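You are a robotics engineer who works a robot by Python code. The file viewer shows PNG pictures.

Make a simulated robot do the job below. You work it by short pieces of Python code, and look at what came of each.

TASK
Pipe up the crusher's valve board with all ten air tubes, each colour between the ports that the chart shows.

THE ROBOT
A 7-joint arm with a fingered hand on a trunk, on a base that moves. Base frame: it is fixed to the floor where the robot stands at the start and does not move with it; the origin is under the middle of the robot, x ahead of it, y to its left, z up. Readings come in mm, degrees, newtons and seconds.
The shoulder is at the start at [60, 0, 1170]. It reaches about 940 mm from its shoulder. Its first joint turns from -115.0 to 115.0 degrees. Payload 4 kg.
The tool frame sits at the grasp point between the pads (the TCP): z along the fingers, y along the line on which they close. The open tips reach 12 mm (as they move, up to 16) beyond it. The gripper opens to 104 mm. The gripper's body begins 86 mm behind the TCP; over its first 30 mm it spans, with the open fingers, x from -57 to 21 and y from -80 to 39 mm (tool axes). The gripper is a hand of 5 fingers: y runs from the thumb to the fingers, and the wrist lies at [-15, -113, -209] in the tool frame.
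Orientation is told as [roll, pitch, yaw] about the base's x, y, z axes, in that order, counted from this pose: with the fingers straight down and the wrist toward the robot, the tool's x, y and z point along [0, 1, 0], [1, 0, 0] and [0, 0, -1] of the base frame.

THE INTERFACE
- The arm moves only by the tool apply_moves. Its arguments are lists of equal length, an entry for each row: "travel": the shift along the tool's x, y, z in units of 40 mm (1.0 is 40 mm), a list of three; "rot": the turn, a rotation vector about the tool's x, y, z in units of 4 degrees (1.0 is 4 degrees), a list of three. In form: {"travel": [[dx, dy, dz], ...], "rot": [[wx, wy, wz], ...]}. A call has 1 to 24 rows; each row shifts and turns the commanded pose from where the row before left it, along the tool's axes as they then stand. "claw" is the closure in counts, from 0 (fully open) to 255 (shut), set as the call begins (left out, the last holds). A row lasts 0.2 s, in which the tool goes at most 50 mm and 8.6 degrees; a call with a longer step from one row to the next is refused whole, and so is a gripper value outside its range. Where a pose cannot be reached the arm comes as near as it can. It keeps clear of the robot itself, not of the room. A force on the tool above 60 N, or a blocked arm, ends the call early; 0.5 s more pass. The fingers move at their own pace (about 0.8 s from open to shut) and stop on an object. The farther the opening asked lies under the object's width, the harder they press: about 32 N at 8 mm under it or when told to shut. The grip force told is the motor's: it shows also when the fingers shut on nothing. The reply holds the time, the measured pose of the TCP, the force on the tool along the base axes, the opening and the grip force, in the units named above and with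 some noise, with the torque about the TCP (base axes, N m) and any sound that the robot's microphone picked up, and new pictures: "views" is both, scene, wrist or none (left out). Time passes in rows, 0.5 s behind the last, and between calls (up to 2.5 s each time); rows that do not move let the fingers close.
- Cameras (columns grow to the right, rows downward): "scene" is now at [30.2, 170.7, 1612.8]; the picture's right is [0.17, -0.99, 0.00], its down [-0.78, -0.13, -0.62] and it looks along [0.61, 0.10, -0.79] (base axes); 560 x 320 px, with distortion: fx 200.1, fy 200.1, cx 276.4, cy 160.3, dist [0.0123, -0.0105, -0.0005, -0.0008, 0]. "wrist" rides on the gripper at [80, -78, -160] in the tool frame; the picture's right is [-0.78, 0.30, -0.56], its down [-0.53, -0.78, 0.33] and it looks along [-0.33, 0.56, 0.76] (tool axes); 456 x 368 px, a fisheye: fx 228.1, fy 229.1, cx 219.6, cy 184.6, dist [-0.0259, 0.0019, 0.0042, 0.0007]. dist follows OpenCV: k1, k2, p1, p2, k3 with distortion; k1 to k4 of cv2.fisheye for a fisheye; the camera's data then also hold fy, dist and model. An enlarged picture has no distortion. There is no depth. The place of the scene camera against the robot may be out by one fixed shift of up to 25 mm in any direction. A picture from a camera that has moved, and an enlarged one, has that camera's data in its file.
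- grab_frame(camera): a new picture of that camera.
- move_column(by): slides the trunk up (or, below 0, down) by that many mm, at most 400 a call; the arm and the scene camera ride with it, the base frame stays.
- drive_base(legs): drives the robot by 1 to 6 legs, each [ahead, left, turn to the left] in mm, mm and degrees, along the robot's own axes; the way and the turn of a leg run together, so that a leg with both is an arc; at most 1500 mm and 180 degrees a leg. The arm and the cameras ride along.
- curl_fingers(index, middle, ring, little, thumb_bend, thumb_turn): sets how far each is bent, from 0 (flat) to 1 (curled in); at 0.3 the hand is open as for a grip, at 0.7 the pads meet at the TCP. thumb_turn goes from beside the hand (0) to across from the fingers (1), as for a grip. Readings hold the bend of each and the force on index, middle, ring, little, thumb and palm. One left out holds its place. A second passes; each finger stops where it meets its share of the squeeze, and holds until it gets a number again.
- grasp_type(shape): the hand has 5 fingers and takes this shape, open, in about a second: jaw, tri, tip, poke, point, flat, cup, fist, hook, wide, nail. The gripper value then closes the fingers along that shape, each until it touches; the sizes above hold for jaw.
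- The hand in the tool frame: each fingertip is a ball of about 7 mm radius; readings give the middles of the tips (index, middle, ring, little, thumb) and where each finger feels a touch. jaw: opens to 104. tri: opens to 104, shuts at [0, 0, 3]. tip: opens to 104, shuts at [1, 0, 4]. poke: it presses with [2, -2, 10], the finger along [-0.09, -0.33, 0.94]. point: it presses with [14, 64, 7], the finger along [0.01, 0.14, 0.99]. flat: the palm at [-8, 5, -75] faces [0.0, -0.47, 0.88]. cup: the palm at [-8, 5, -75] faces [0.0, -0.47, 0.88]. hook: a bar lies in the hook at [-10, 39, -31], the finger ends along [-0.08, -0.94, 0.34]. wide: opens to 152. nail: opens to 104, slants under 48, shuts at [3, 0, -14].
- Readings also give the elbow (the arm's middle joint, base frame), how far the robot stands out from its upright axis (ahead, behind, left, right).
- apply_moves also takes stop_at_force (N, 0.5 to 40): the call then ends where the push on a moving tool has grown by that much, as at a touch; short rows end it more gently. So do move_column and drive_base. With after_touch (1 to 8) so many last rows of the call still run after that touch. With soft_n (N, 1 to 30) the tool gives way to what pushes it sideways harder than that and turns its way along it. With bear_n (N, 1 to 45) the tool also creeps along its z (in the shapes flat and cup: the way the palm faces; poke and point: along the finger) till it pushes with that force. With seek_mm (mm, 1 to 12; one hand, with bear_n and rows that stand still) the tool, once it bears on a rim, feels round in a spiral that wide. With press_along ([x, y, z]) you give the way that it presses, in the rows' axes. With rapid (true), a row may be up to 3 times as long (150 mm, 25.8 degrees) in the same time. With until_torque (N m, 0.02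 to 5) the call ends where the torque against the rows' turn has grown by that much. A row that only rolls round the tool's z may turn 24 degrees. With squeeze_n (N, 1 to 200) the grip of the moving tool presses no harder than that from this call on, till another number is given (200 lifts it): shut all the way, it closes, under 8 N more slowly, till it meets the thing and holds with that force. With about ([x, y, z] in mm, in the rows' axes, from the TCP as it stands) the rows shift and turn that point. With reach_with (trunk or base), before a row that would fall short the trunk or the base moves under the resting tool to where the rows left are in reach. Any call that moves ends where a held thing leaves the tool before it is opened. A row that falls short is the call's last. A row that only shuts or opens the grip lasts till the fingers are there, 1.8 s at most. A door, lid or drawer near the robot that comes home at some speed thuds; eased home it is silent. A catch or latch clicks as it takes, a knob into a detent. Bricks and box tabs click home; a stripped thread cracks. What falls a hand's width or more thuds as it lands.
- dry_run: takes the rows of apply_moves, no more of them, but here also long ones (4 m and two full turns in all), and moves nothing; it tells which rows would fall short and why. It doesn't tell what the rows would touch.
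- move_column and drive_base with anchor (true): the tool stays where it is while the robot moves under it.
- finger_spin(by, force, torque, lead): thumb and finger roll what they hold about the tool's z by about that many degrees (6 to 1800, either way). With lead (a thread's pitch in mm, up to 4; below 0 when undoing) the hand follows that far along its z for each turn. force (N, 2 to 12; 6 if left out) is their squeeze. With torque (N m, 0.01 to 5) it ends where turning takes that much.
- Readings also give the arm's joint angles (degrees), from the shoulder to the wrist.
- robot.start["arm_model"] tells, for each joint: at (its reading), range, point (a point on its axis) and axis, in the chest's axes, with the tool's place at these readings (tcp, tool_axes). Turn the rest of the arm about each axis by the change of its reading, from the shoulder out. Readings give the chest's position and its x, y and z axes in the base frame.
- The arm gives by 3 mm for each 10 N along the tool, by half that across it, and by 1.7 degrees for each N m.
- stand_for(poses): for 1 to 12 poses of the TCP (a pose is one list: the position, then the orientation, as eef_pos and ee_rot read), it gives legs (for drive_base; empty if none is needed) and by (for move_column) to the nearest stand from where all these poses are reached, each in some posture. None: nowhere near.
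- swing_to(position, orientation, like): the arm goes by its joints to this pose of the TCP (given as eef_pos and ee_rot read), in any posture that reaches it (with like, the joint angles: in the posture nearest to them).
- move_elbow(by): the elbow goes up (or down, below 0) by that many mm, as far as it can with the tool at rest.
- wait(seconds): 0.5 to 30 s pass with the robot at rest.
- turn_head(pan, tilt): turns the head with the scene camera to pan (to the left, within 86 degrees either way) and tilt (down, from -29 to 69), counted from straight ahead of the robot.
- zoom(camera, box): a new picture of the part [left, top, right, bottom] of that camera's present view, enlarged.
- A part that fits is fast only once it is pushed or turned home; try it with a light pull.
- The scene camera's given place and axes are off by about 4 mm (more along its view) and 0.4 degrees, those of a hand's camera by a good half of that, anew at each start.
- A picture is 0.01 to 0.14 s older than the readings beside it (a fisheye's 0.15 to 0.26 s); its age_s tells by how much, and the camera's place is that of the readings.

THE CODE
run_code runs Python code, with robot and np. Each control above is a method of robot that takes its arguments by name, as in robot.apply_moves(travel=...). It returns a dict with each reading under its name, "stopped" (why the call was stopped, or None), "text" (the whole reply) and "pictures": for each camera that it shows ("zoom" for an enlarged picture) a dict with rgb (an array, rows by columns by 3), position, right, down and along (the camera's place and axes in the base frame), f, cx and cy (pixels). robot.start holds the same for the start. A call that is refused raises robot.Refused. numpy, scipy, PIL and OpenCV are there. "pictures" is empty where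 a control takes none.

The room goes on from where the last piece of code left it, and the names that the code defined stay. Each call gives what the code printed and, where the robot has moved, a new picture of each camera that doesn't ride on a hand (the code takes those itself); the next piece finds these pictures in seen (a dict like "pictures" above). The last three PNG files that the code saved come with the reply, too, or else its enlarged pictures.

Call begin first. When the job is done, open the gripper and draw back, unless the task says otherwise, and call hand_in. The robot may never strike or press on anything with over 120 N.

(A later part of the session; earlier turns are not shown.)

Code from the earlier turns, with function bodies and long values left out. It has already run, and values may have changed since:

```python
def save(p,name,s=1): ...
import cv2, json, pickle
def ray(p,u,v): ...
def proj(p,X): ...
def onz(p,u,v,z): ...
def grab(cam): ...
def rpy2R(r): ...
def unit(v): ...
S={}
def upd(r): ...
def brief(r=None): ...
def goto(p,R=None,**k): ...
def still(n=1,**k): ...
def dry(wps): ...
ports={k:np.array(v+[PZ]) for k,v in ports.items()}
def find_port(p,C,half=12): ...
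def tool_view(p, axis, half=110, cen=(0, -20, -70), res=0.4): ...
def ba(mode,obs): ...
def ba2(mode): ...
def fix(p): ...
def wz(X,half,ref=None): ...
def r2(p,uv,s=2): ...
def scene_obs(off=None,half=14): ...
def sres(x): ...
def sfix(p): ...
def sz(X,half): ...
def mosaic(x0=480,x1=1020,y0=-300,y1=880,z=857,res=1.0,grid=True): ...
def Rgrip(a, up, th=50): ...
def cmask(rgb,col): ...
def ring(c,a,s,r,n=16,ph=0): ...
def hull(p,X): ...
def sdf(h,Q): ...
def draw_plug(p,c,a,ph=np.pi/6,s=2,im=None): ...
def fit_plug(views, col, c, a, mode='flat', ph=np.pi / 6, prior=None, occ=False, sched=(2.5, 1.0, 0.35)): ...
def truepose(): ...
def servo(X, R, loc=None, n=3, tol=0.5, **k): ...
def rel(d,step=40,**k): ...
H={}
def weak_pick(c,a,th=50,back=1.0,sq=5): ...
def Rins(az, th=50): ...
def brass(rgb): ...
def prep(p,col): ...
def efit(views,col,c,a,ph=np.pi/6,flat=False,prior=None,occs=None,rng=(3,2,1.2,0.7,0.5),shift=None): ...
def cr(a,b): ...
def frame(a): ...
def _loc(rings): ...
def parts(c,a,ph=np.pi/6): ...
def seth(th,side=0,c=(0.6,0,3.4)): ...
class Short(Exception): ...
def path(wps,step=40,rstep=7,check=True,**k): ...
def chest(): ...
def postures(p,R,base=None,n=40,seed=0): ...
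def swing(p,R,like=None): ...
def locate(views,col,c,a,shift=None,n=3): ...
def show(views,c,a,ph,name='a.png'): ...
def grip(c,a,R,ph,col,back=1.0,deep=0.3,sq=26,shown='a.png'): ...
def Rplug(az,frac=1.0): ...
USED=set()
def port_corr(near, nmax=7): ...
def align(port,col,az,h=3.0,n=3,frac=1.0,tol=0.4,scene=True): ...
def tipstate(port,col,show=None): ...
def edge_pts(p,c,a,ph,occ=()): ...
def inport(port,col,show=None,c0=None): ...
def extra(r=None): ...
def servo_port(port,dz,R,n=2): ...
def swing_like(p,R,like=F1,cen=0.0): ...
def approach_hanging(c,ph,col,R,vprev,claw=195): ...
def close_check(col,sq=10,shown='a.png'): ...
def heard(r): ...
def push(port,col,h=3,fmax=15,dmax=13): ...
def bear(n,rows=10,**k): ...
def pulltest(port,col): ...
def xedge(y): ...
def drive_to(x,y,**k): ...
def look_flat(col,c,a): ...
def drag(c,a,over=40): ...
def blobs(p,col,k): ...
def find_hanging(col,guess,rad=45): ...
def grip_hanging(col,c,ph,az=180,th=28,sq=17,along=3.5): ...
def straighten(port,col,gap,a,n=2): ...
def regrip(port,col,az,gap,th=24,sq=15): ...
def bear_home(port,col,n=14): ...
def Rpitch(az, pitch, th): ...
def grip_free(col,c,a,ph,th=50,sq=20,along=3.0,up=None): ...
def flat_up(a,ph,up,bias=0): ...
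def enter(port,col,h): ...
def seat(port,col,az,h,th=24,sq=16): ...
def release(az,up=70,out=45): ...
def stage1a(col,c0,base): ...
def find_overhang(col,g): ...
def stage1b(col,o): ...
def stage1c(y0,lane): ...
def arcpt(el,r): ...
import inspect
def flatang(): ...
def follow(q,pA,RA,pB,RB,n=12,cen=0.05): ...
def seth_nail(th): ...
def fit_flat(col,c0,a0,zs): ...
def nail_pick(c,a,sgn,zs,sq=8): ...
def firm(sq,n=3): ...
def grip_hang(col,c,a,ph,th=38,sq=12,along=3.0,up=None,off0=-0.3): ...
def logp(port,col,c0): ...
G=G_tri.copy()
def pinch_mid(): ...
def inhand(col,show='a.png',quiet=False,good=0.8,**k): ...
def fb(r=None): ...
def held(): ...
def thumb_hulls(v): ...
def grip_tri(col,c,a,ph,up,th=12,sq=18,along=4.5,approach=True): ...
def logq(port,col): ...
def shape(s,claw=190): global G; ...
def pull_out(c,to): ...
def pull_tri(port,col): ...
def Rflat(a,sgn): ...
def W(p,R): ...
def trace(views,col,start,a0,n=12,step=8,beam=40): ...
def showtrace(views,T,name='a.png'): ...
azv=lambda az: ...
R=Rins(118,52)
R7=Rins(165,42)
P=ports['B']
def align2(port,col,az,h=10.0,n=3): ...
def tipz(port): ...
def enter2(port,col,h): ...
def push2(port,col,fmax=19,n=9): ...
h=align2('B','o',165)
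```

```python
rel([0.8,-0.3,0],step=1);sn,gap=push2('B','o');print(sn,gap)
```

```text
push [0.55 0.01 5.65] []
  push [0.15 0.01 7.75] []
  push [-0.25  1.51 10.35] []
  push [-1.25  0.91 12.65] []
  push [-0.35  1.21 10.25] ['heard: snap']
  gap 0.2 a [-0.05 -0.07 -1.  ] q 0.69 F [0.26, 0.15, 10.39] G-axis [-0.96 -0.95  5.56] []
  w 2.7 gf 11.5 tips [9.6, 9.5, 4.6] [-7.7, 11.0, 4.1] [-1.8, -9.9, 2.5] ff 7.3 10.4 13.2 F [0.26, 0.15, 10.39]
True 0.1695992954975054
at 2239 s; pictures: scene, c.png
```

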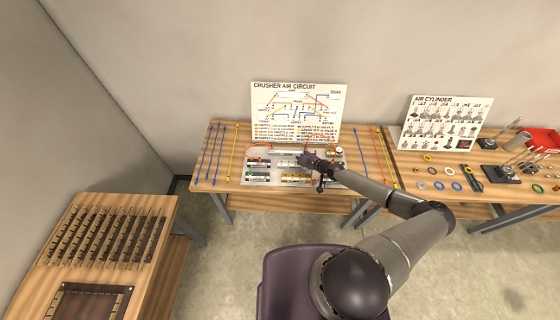

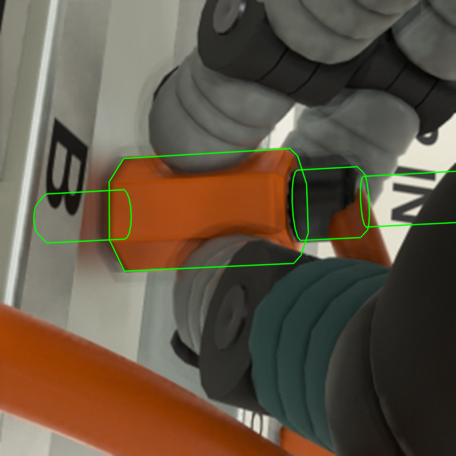

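```python
gap=pull_tri('B','o');rel([0,0,-1.0],step=1.2);still(4,claw=195);USED.add('B')
p=S['p'].copy();R=S['R']
r=path([(p+25*azv(165)+[0,0,8],R),(p+45*azv(150)+[0,0,14],R),(p+100*azv(120)+[0,0,30],R)],step=5,stop_at_force=4);print(r['stopped']);brief()
path([(S['p']+[-100,0,70],Rins(170,30))],step=15);still(2)
save(grab('wrist'),'w.png',1.5);save(sz([660,190,920],45),'a.png',1.8)
```

```text
gap 0.1 a [-0.03 -0.04 -1.  ] q 0.67 F [-0.33, -0.08, -4.21] G-axis [-1.   -1.38  7.58] []
None
t 2249.7 p [614.6, 335.1, 944.0] rot [-40.8, -9.8, 74.9] F [-0.3, -0.8, 0.2] w 26.1 q [41.2, 85.7, 40.7, 104.3, -42.5, -28.2, -87.5]
at 2253 s; pictures: scene, c.png, w.png, a.png
```

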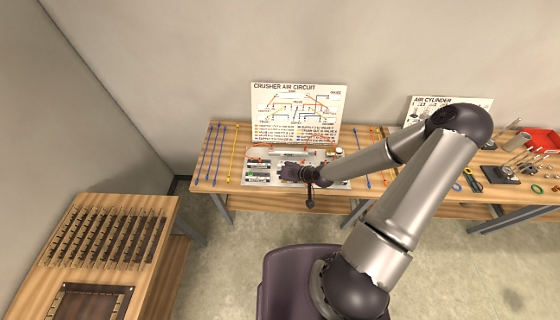

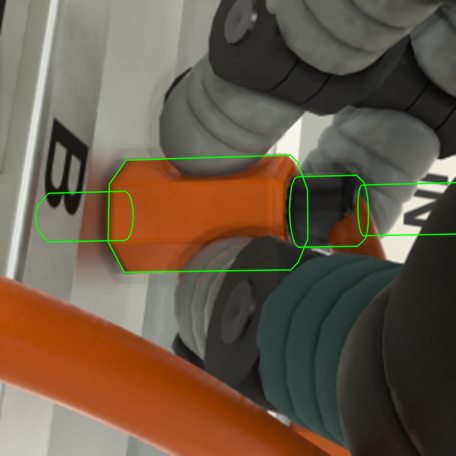

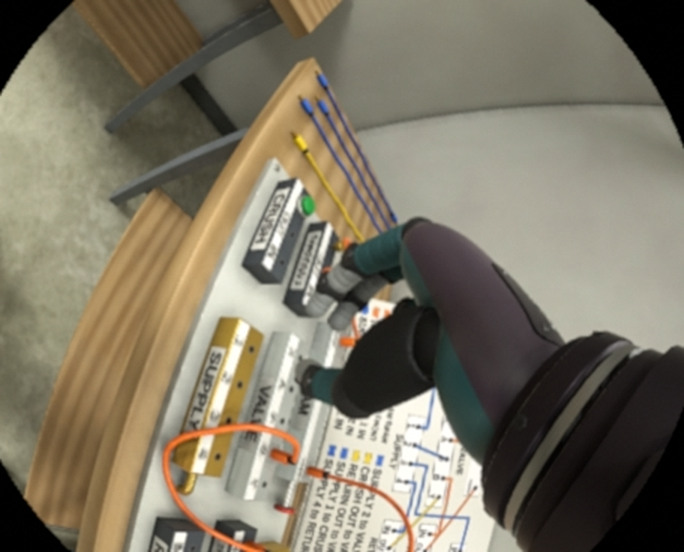

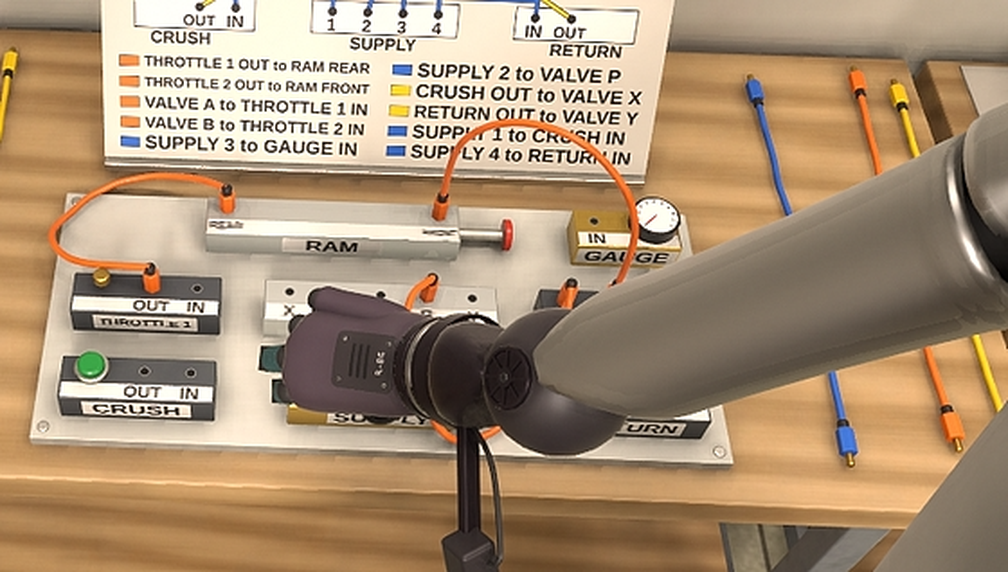

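```python
path([([450,150,1080],Rins(180,25)),([430,-60,1080],Rins(180,25))],step=35);still(1)
save(sz([680,280,900],75),'a.png',2.2)
save(wz([640,230,920],80),'b.png',1.5)
```

```text
at 2257 s; pictures: scene, a.png, b.png
```

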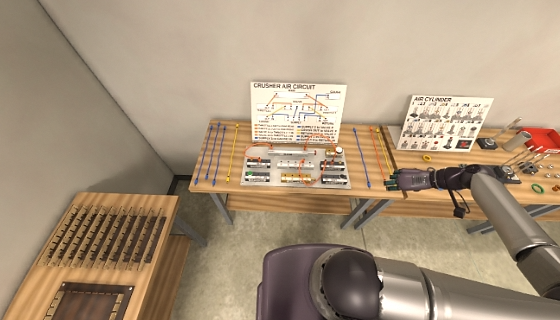

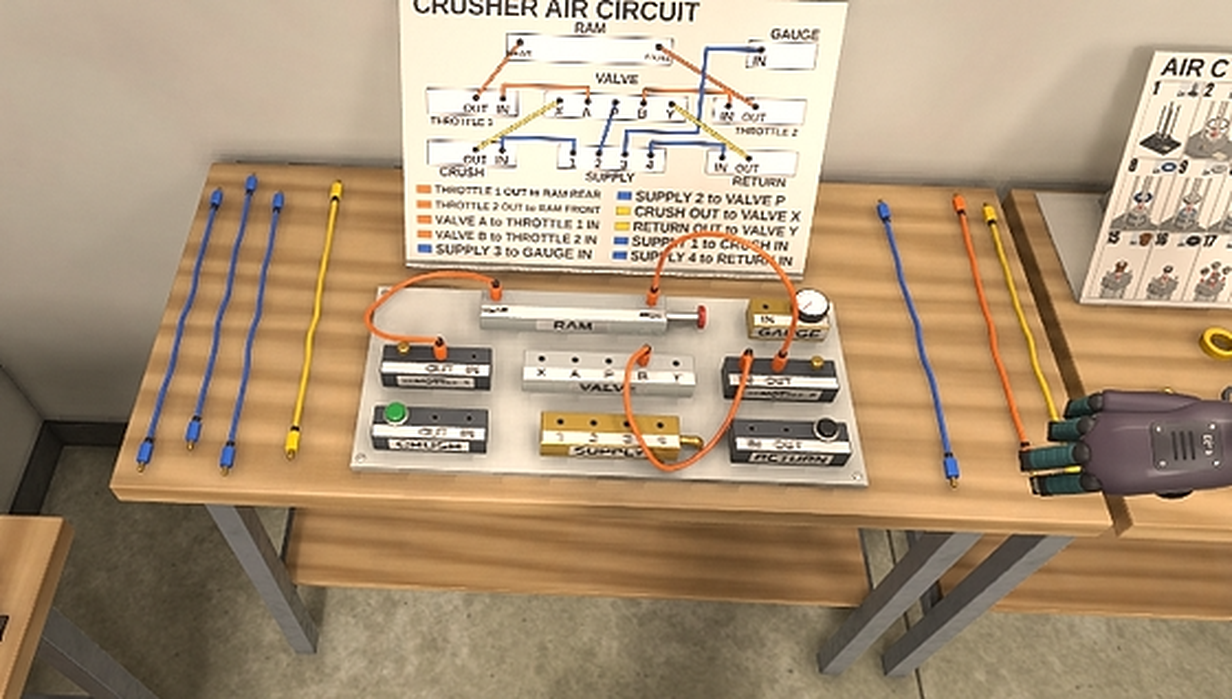

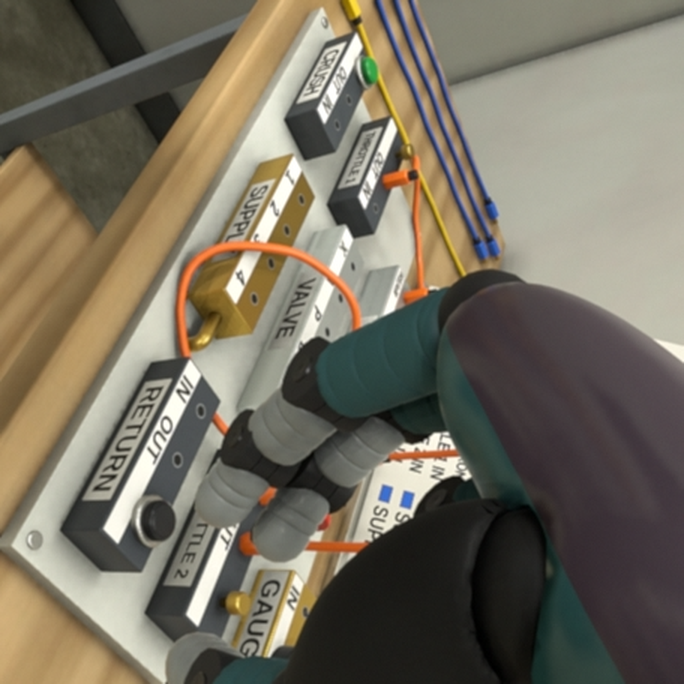

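```python
path([([440,60,1030],Rins(180,20))],step=35);still(1)
vs=[wz([610,210,910],62),sz([610,210,910],24)]
T=trace(vs,'o',ports['B']+[0,0,30],unit([-0.6,0.5,0.5]),n=42,beam=60);print(T[::3].round());showtrace(vs,T)
```

```text
[[ 668.  249.  922.]
 [ 649.  258.  932.]
 [ 629.  256.  945.]
 [ 619.  260.  966.]
 [ 607.  263.  987.]
 [ 594.  265. 1007.]
 [ 582.  270. 1027.]
 [ 571.  277. 1047.]
 [ 558.  281. 1067.]
 [ 546.  283. 1087.]
 [ 531.  288. 1106.]
 [ 515.  290. 1123.]
 [ 499.  292. 1141.]
 [ 486.  294. 1161.]
 [ 474.  297. 1182.]]
at 2258 s; pictures: scene, a.png
```

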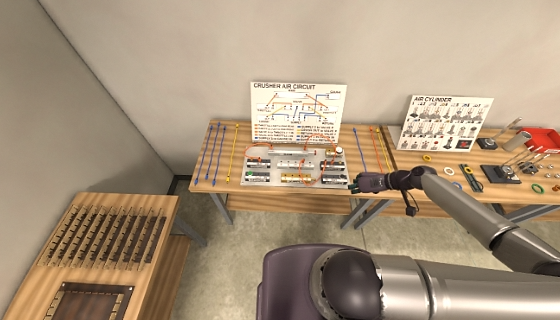

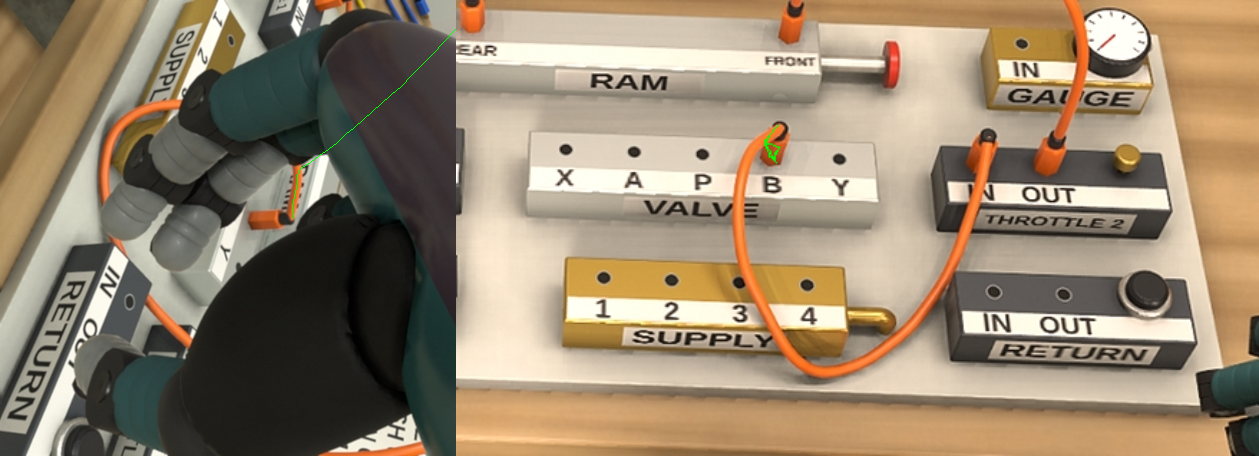

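```python
path([([560,60,1120],rpy2R([0,0,85])),([620,70,1130],rpy2R([10,0,85]))],step=35);still(1)
vs=[wz([600,210,905],42),sz([610,210,910],24)]
T=trace(vs,'o',ports['T2in']+[0,0,30],unit([-0.9,0.2,-0.3]),n=40,beam=60);print(T[::3].round());showtrace(vs,T)
```

```text
[[664. 135. 922.]
 [647. 138. 905.]
 [629. 144. 890.]
 [609. 152. 881.]
 [591. 165. 872.]
 [573. 179. 869.]
 [559. 198. 865.]
 [549. 220. 865.]
 [547. 240. 877.]
 [556. 255. 892.]
 [573. 266. 905.]
 [592. 274. 917.]
 [614. 276. 926.]
 [637. 271. 930.]]
at 2261 s; pictures: scene, a.png
```

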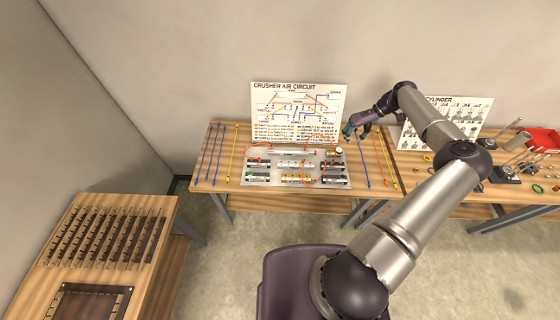

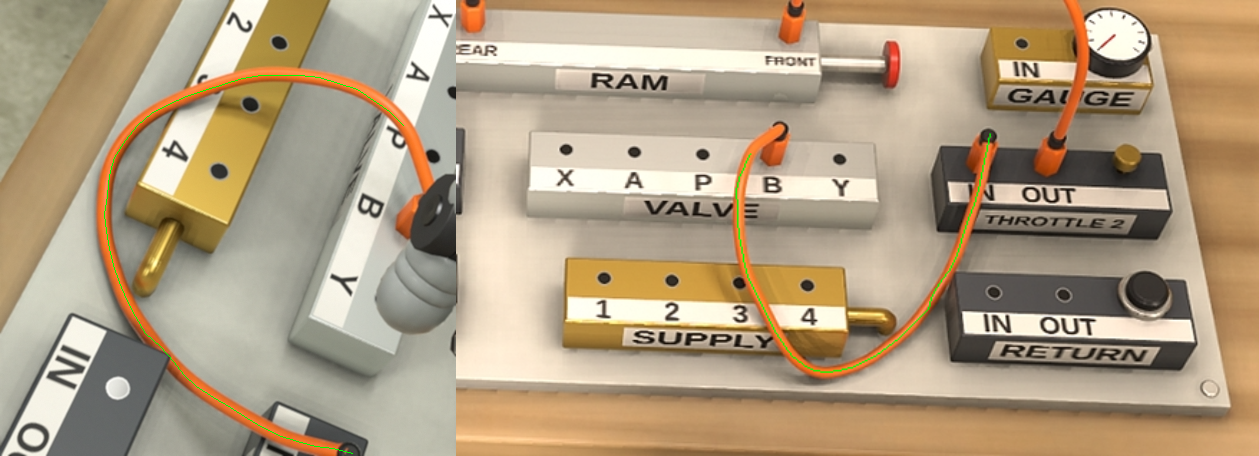

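```python
shape('tip',190)
Rk=rpy2R([-10,0,95]);Rk2=rpy2R([-15,0,140])
path([([600,200,1080],Rk),([612,276,980],Rk)],step=30);servo([613,276,905],Rk,n=2,step=10);print(S['r']['mean force'])
still(5,claw=255,squeeze_n=5);fb()
wps=[W([612,272,935],Rk),W([615,250,985],rpy2R([-12,0,115])),W([640,215,1025],Rk2),W([675,200,1030],Rk2)]
r=path(wps,step=5,rstep=2,stop_at_force=5);still(2);fb();print(r['stopped'])
save(grab('wrist'),'w.png',1.5);save(sz([660,200,980],35),'a.png',1.5)
```

```text
[-0.09, -0.06, 0.31]
  w 0.1 gf 5.3 tips [1.6, 4.0, 3.7]  [0.5, -6.7, 2.4] ff 0.1 0.0 0.0 F [0.11, -0.11, -0.03]
  w 0.1 gf 4.8 tips [2.0, 3.6, 3.9]  [-1.5, -5.5, 3.0] ff 0.0 0.0 0.1 F [-0.19, 0.31, -1.07]
None
at 2282 s; pictures: scene, w.png, a.png
```

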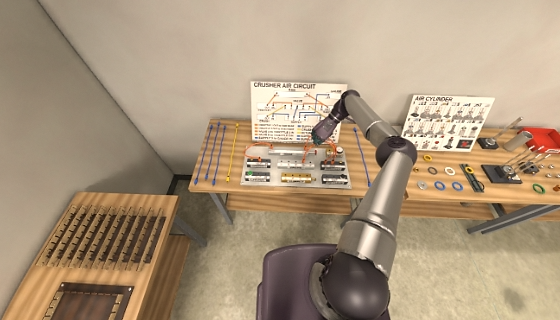

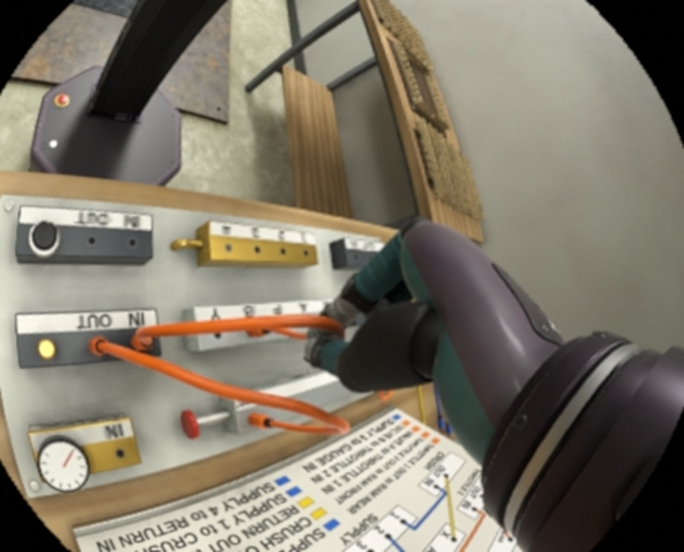

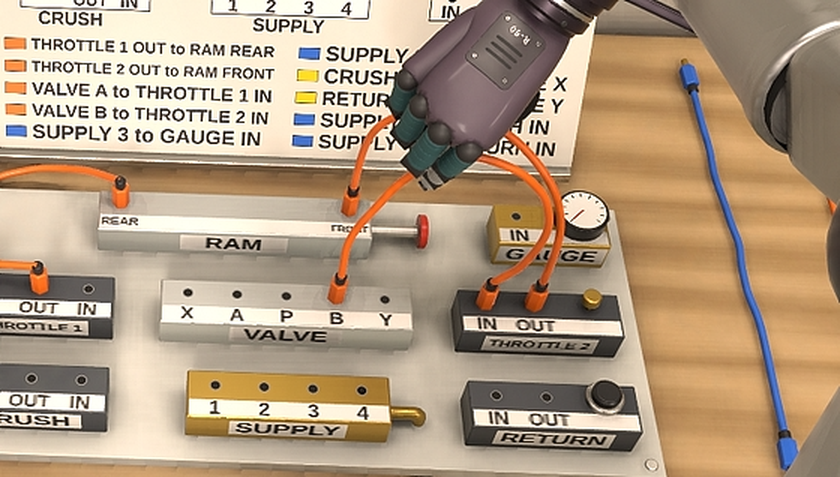

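```python
r=path([W([708,205,1015],Rk2)],step=5,stop_at_force=4);still(1);fb()
still(4,claw=175);r=path([(S['p']+[-3,0,70],S['R'])],step=6,stop_at_force=4)
path([([600,100,1150],rpy2R([0,0,110])),([560,-60,1130],rpy2R([0,0,90]))],step=30);upd(robot.wait(seconds=3))
save(grab('wrist'),'w.png',1.5);save(sz([660,200,960],35),'a.png',1.5)
```

```text
w 0.1 gf 4.7 tips [2.0, 3.6, 3.9]  [-1.5, -5.5, 3.0] ff 0.0 0.0 0.1 F [-0.6, 0.09, 0.16]
at 2295 s; pictures: scene, w.png, a.png
```

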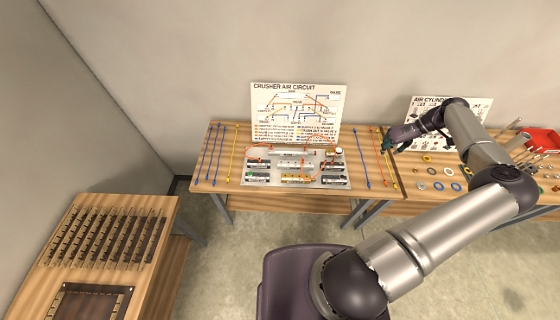

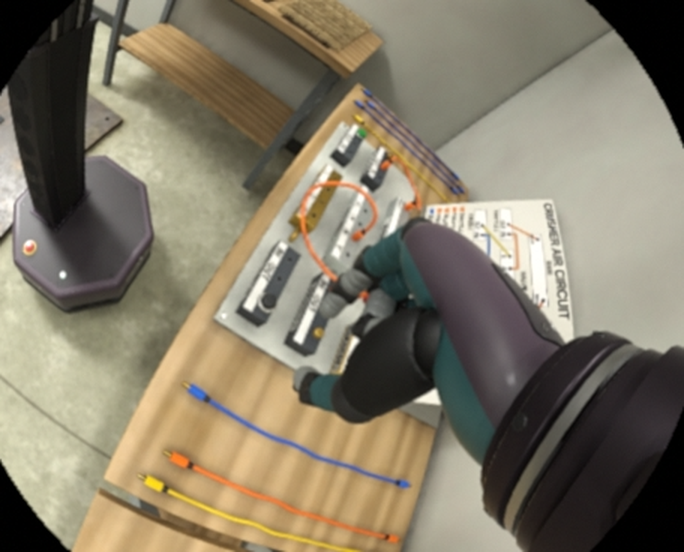

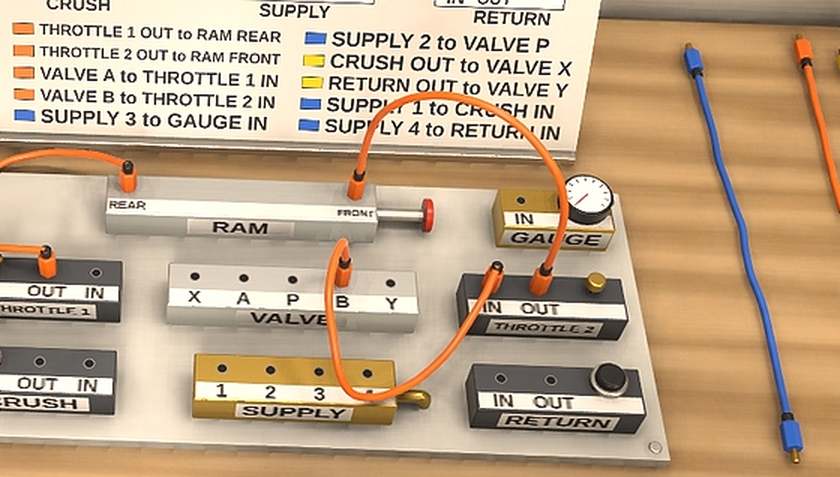

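```python
path([([620,70,1130],rpy2R([10,0,85]))],step=35);still(1)
vs=[wz([600,210,925],45),sz([610,210,930],24)]
T=trace(vs,'o',ports['T2in']+[0,0,30],unit([-0.9,0.2,-0.1]),n=42,beam=60);print(T[::3].round());showtrace(vs,T)
path([([640,330,1130],rpy2R([0,0,20]))],step=35);still(1)
vs=[wz([705,165,990],55),sz([705,165,990],24)]
T2=trace(vs,'o',ports['front']+[0,0,30],[0,0,1],n=42,beam=60);print(T2[::3].round());showtrace(vs,T2,'b.png');brief()
```

```text
[[664. 135. 922.]
 [645. 144. 910.]
 [626. 156. 902.]
 [607. 170. 898.]
 [593. 187. 888.]
 [584. 204. 876.]
 [592. 206. 855.]
 [603. 205. 834.]
 [612. 210. 812.]
 [622. 213. 791.]
 [634. 216. 770.]
 [646. 220. 750.]
 [660. 222. 731.]
 [675. 223. 712.]
 [693. 223. 697.]]
[[ 753.  232.  922.]
 [ 753.  232.  946.]
 [ 742.  236.  967.]
 [ 733.  235.  989.]
 [ 732.  231. 1012.]
 [ 731.  217. 1031.]
 [ 725.  198. 1044.]
 [ 710.  193. 1060.]
 [ 696.  204. 1076.]
 [ 681.  209. 1094.]
 [ 666.  217. 1110.]
 [ 650.  225. 1127.]
 [ 636.  235. 1143.]
 [ 620.  246. 1157.]
 [ 603.  258. 1170.]]
t 2300.6 p [640.4, 331.3, 1134.4] rot [-0.1, 0.0, 20.2] F [-0.38, -0.59, 0.56] w 35.4 q [13.3, 38.6, 21.9, 102.1, -12.8, 6.1, -8.3]
at 2301 s; pictures: scene, a.png, b.png
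```

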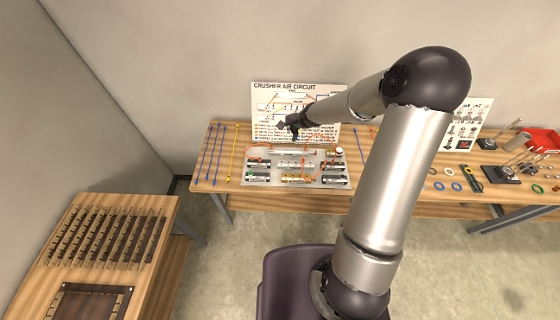

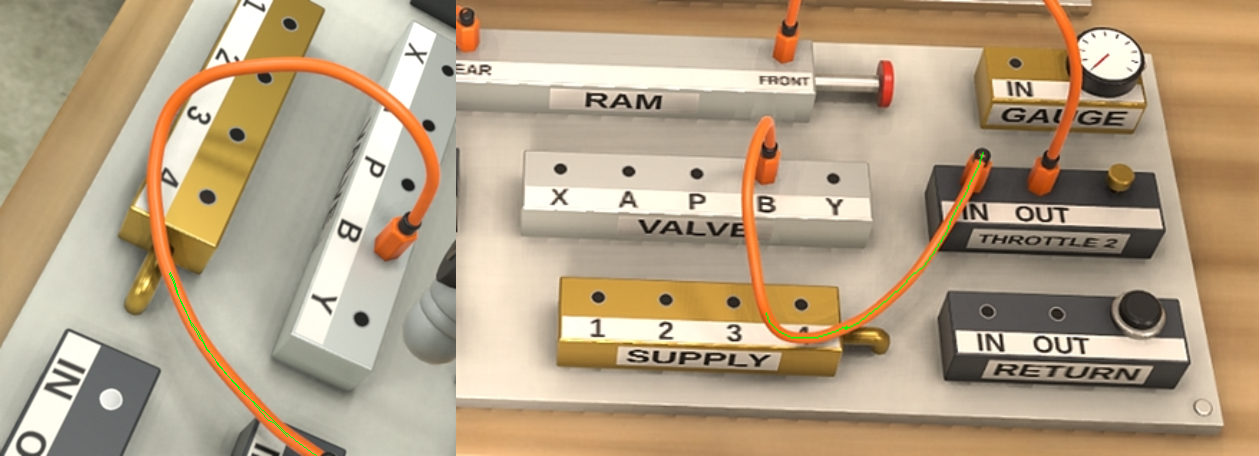

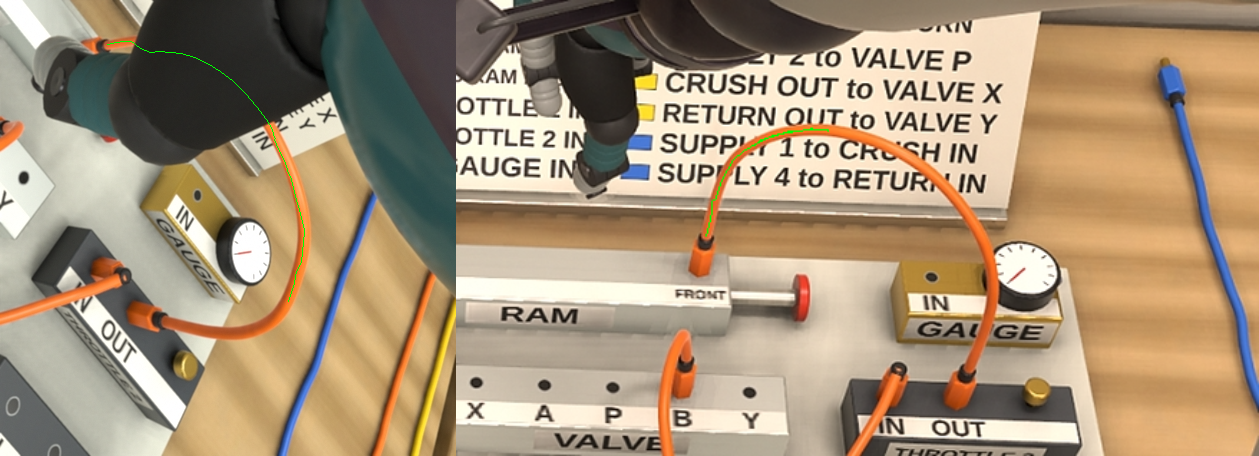

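```python
path([([620,200,1140],rpy2R([0,0,50])),([640,70,1130],rpy2R([10,0,85]))],step=35);still(1)
vs=[wz([610,220,935],42),sz([610,210,930],24)]
def epi(vs,uv,col='o',zr=(865,1080)):
    o,dd=ray(vs[0],*uv);zs=np.arange(*zr,1.0);Q=o+dd*((zs-o[2])/dd[2])[:,None];prep(vs[1],col);u=proj(vs[1],Q).round().astype(int)
    ok=(u[:,0]>=0)&(u[:,0]<vs[1]['rgb'].shape[1])&(u[:,1]>=0)&(u[:,1]<vs[1]['rgb'].shape[0]);m=np.zeros(len(Q),bool);m[ok]=vs[1]['_m']['sleeve'][u[ok,1],u[ok,0]]>0.5
    from scipy.ndimage import label
    lab,n=label(m);return [(Q[lab==i].mean(0).round(),int((lab==i).sum())) for i in range(1,n+1)]
prep(vs[0],'o');m=vs[0]['_m']['sleeve']>0.5;im=vs[0]['rgb'].copy()
cen=proj(vs[0],np.array([625,220,925.]))
for ang in range(60,300,20):
    t=np.radians(ang);rr=np.arange(40,260);u=(cen[0]+rr*np.cos(t)).round().astype(int);v_=(cen[1]-rr*np.sin(t)).round().astype(int);ok=(u>=0)&(u<456)&(v_>=0)&(v_<456)
    h=np.nonzero(m[v_[ok],u[ok]])[0]
    if len(h)>4: uv=(u[ok][h].mean(),v_[ok][h].mean());print(ang,epi(vs,uv));cv2.circle(im,(int(uv[0]),int(uv[1])),3,(0,255,0),-1)
save(im,'a.png')
```

```text
60 [(array([631., 267., 968.]), 8), (array([629., 259., 978.]), 3)]
80 [(array([608., 273., 964.]), 2), (array([608., 270., 967.]), 1), (array([607., 262., 976.]), 4)]
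100 [(array([587., 270., 954.]), 6)]
120 [(array([567., 265., 936.]), 6), (array([ 572.,  181., 1050.]), 2)]
140 [(array([557., 252., 912.]), 5), (array([ 564.,  184., 1014.]), 4), (array([ 564.,  181., 1020.]), 5), (array([ 568.,  147., 1071.]), 7)]
160 [(array([562., 236., 891.]), 1), (array([563., 231., 900.]), 14), (array([563., 225., 910.]), 1), (array([566., 190., 968.]), 10), (array([567., 184., 979.]), 9), (array([ 570.,  148., 1040.]), 9)]
180 [(array([574., 201., 912.]), 70), (array([ 577.,  141., 1026.]), 17)]
200 [(array([586., 194., 894.]), 59), (array([ 585.,  136., 1012.]), 18)]
220 [(array([601., 191., 866.]), 4), (array([600., 180., 890.]), 42), (array([596., 131., 998.]), 21)]
240 [(array([618., 166., 892.]), 10), (array([617., 161., 906.]), 8), (array([617., 159., 911.]), 1), (array([611., 128., 982.]), 10), (array([610., 123., 995.]), 1)]
at 2304 s; pictures: scene, a.png
```

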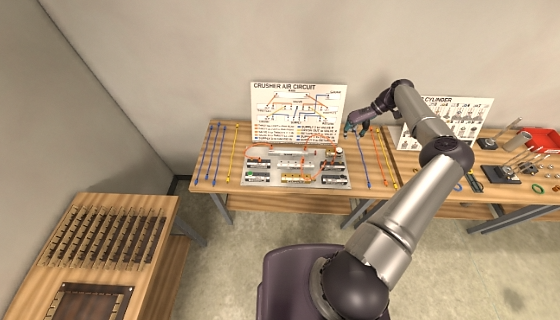

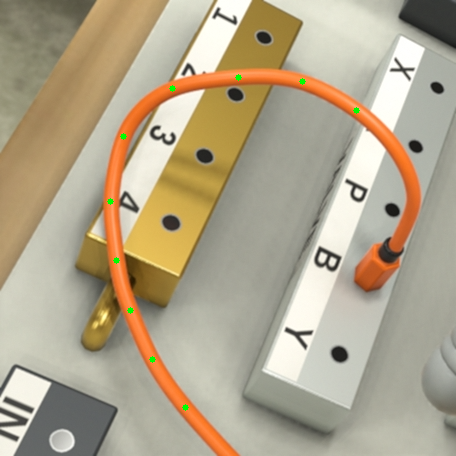

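```python
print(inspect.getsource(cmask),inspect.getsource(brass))
path([([560,-60,1130],rpy2R([0,0,88]))],step=35)
drive_to(20,-40);upd(robot.move_column(by=1395-chest()[0][2]));shape('nail',190)
c0=np.array([546,-218,856.]);a0=np.array([-1.,0,0])
path([([556,-218,1080],Rflat(a0,1)),(c0+[35,0,85],Rflat(a0,1))],step=30);still(2);brief()
c,a,q=fit_flat('y',c0,a0,850)
v=wz(c,24);prep(v,'y');save(np.hstack([v['rgb']]+[np.repeat((v['_m'][k]*255).astype(np.uint8)[...,None],3,2) for k in ('sleeve','nip')]),'a.png')
```

```text
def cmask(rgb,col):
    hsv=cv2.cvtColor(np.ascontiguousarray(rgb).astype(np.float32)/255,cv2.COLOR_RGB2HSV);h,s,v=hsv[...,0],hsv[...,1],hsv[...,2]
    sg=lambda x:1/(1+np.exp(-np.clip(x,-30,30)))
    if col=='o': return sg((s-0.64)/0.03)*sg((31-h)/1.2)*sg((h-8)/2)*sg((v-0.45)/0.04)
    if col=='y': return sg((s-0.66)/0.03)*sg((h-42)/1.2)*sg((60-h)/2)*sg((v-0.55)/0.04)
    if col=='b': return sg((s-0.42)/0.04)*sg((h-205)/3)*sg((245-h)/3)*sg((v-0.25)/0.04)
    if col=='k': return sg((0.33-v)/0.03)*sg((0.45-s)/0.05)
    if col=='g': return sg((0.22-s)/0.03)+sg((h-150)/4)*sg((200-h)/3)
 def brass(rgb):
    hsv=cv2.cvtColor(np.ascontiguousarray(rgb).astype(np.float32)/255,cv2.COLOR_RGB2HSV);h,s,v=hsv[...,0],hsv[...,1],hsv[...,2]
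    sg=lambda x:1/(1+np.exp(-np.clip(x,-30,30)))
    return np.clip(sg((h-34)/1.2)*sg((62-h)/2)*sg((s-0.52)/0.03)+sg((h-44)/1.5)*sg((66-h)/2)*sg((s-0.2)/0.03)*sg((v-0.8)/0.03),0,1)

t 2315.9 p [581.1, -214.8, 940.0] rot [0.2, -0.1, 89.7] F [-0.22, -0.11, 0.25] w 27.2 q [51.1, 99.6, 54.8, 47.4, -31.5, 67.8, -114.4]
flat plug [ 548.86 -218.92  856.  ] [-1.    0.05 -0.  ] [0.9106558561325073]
at 2316 s; pictures: scene, c.png, a.png
```

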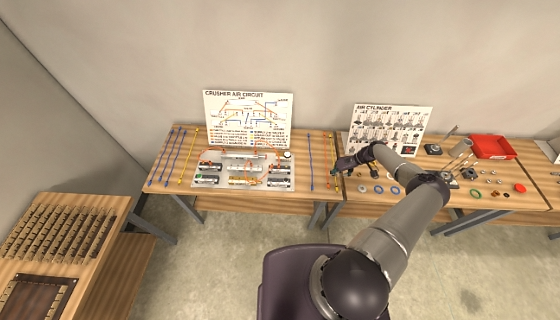

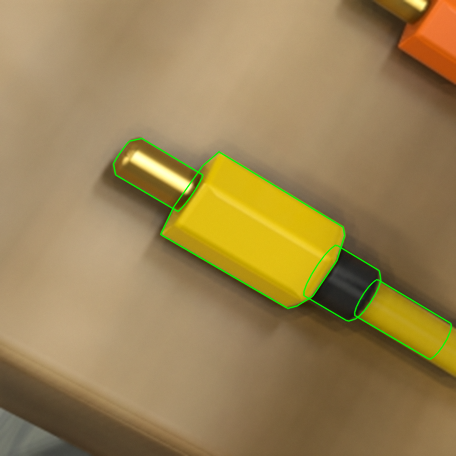

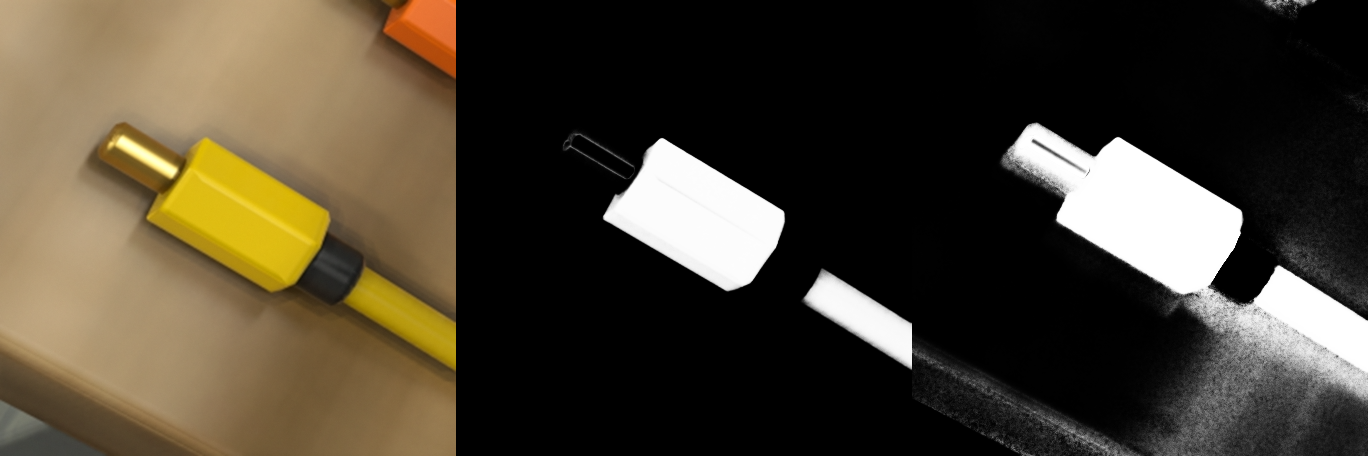

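```python
path([(c+[0,0,45],Rflat(a,1))],step=15)
ok=nail_pick(c,a,1,850);assert ok
Ru=rpy2R([25,0,88])
path([W([560,-215,930],rpy2R([10,0,88])),W([610,-200,1100],Ru),W([660,-150,1295],Ru)],step=12,rstep=4);fb();assert held()
path([W([660,-60,1295],rpy2R([25,0,30])),W([640,-30,1295],rpy2R([25,0,-5]))],step=10,rstep=5);upd(robot.wait(seconds=2));fb();brief()
save(grab('wrist'),'w.png',1.5);save(wz(S['p']+S['R']@G,35),'a.png')
```

```text
[-0.11  0.53  6.04] [0.61, -0.39, 0.23]
  w 23.6 gf 0.2 tips [1.7, 19.1, -14.0]  [1.4, -19.9, -15.0] ff 2.7 0.0 0.3 F [-0.12, 0.29, 1.78]
[0.39 0.78 1.5 ]
  w 9.2 gf 5.4 tips [4.0, 11.7, -13.9]  [2.8, -14.5, -14.9] ff 6.4 0.0 4.0 F [0.3, 0.7, 2.63]
  w 9.1 gf 5.1 tips [4.0, 11.7, -13.9]  [2.8, -14.5, -14.9] ff 3.7 0.0 3.4 F [-0.6, 0.7, 0.4]
  w 8.3 gf 8.3 tips [4.4, 9.5, -14.0]  [2.8, -14.5, -14.9] ff 6.5 0.1 6.0 F [-0.2, -0.16, -0.32]
Traceback (most recent call last):
  File "code222", line 4, in <module>
    path([W([560,-215,930],rpy2R([10,0,88])),W([610,-200,1100],Ru),W([660,-150,1295],Ru)],step=12,rstep=4);fb();assert held()
    ~~~~^^^^^^^^^^^^^^^^^^^^^^^^^^^^^^^^^^^^^^^^^^^^^^^^^^^^^^^^^^^^^^^^^^^^^^^^^^^^^^^^^^^^^^^^^^^^^^^^^^
  File "code43", line 6, in path
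    if not t.startswith('every'): raise Short(t.split('\n')[0])
                                  ^^^^^^^^^^^^^^^^^^^^^^^^^^^^^
Short: would fall short: row 7, 8 (row 7: joint 6 at its end (1 is at the shoulder); short by 35.0 mm and 0.0 degrees; no clear posture reaches the last pose from here; it does with the base 100.0 mm ahead and 0.0 to the left; it does with the tool turned by [-1.0, -30.0, 0.0] degrees about the base axes; with reach_with the robot looks for a place from which the rows are in reach)
at 2329 s; pictures: scene, a.png
```

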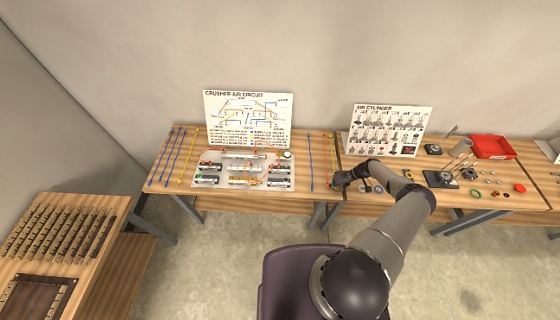

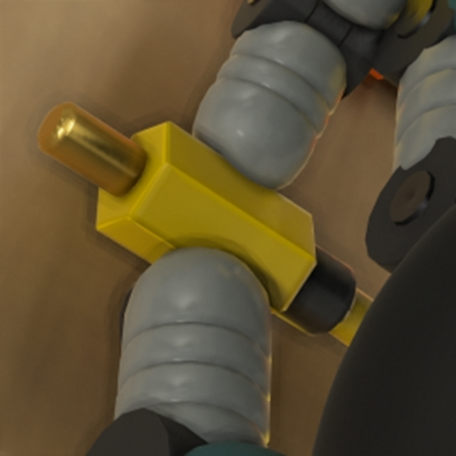

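```python
wps=[W([555,-215,930],rpy2R([5,0,88])),W([590,-195,1100],rpy2R([10,0,65])),W([620,-150,1290],rpy2R([15,0,35]))]
print(dry(wps).split('\n')[0])
path(wps[:1],step=10,rstep=4);fb();assert held()
path(wps[1:],step=12,rstep=4);fb();assert held()
path([W([600,-30,1295],rpy2R([25,0,-5]))],step=10,rstep=5);upd(robot.wait(seconds=2));fb();brief()
save(grab('wrist'),'w.png',1.5);save(wz(S['p']+S['R']@G,35),'a.png')
```

```text
every row is in reach
  w 8.2 gf 7.3 tips [4.4, 9.5, -14.0]  [3.1, -13.7, -14.7] ff 6.4 0.0 6.0 F [-0.4, -0.2, 0.6]
  w 7.3 gf 7.8 tips [3.4, 9.2, -13.7]  [0.4, -14.3, -14.9] ff 8.3 0.1 7.9 F [0.3, 0.0, 0.1]
  w 6.8 gf 7.5 tips [3.1, 10.2, -12.4]  [2.8, -12.5, -14.9] ff 7.1 0.1 7.1 F [-0.04, -0.24, -0.47]
t 2343.9 p [599.6, -26.8, 1280.4] rot [24.5, 0.1, -5.1] F [-0.04, -0.24, -0.47] w 6.8 q [47.8, 33.3, 45.0, 108.1, 13.3, 11.2, -13.8]
at 2345 s; pictures: scene, w.png, a.png
```

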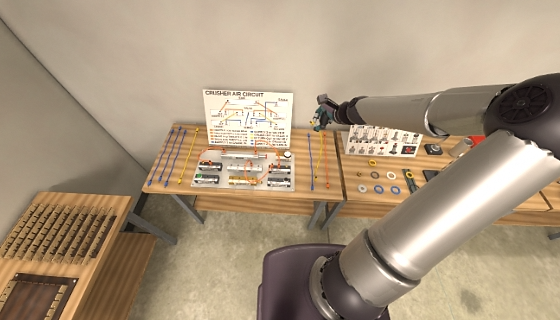

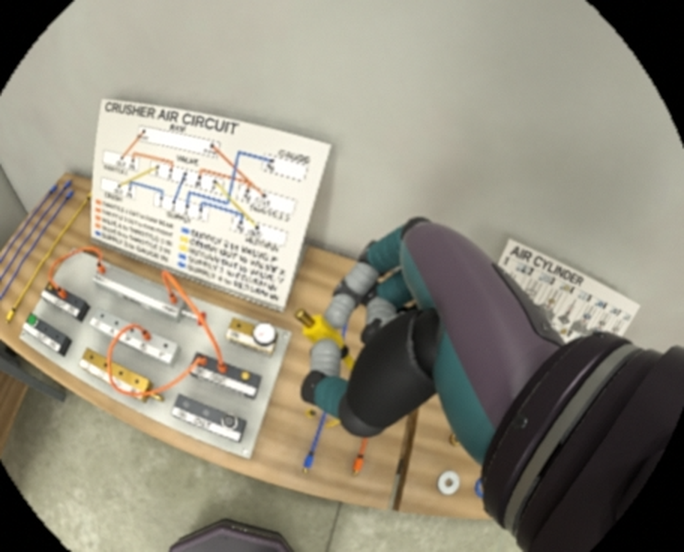

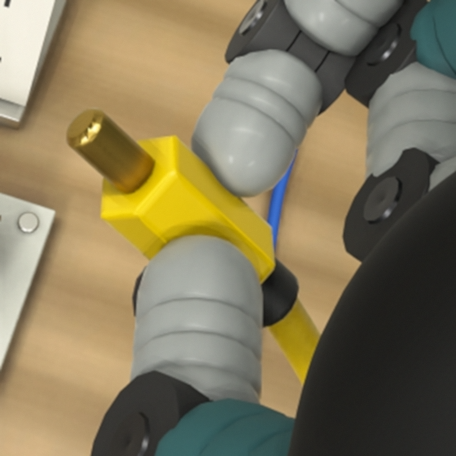

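```python
Rq=rpy2R([15,0,-10]);Rm=rpy2R([0,0,-35])
path([W([425,-15,1295],Rq)],step=14);path([W([420,-10,1020],Rq)],step=22);still(1);fb();brief();assert held()
w=fix(grab('wrist'));save(w,'w.png',1.5);save(wz(S['p']+S['R']@G,35),'a.png')
v=wz([420,-40,660],40);print([(onz(v,*b,650).round(),n) for b,n in blobs(v,'y',9)])
```

```text
w 6.9 gf 8.5 tips [4.0, 9.7, -13.9]  [3.2, -13.9, -14.6] ff 7.1 0.0 7.8 F [0.34, -0.23, -0.03]
t 2355.1 p [422.1, -11.1, 1005.6] rot [15.2, -0.2, -10.3] F [0.34, -0.23, -0.03] w 6.9 q [45.5, 75.9, 30.9, 131.3, -1.0, -51.7, -27.9]
[(array([ 410., -128.,  650.]), np.int32(551)), (array([391., -77., 650.]), np.int32(77))]
at 2356 s; pictures: scene, w.png, a.png
```

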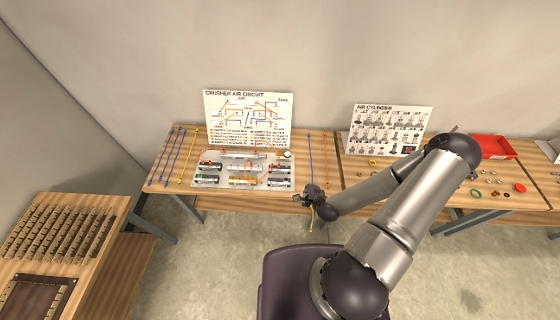

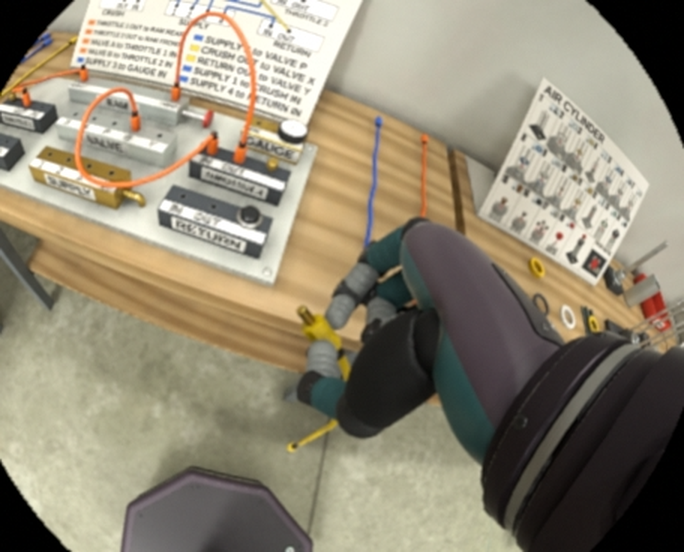

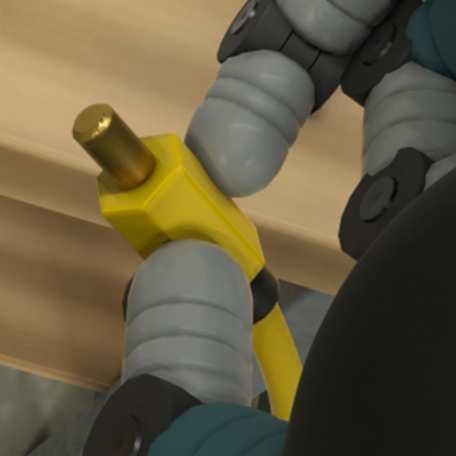

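```python
Rm=rpy2R([10,0,-35])
path([W([470,22,1005],rpy2R([12,0,-25])),W([560,10,985],Rm),W([660,-15,960],Rm),W([785,-28,905],Rm)],step=10,rstep=4);still(2);fb();brief()
save(sz([630,-45,850],48),'a.png',1.6)
s_=sz([480,-40,810],18);print([(onz(s_,*b,820).round(),n) for b,n in blobs(s_,'y',13)])
```

```text
w 6.7 gf 8.2 tips [4.0, 8.4, -15.0]  [2.6, -13.9, -14.3] ff 6.3 0.1 6.7 F [-0.34, 0.16, -0.35]
t 2369.7 p [786.0, -29.7, 892.7] rot [9.9, -0.4, -34.7] F [-0.34, 0.16, -0.35] w 6.7 q [12.8, 101.8, 40.1, 41.8, 68.5, -31.8, -75.8]
[(array([436., -51., 820.]), np.int32(273))]
at 2371 s; pictures: scene, a.png
```

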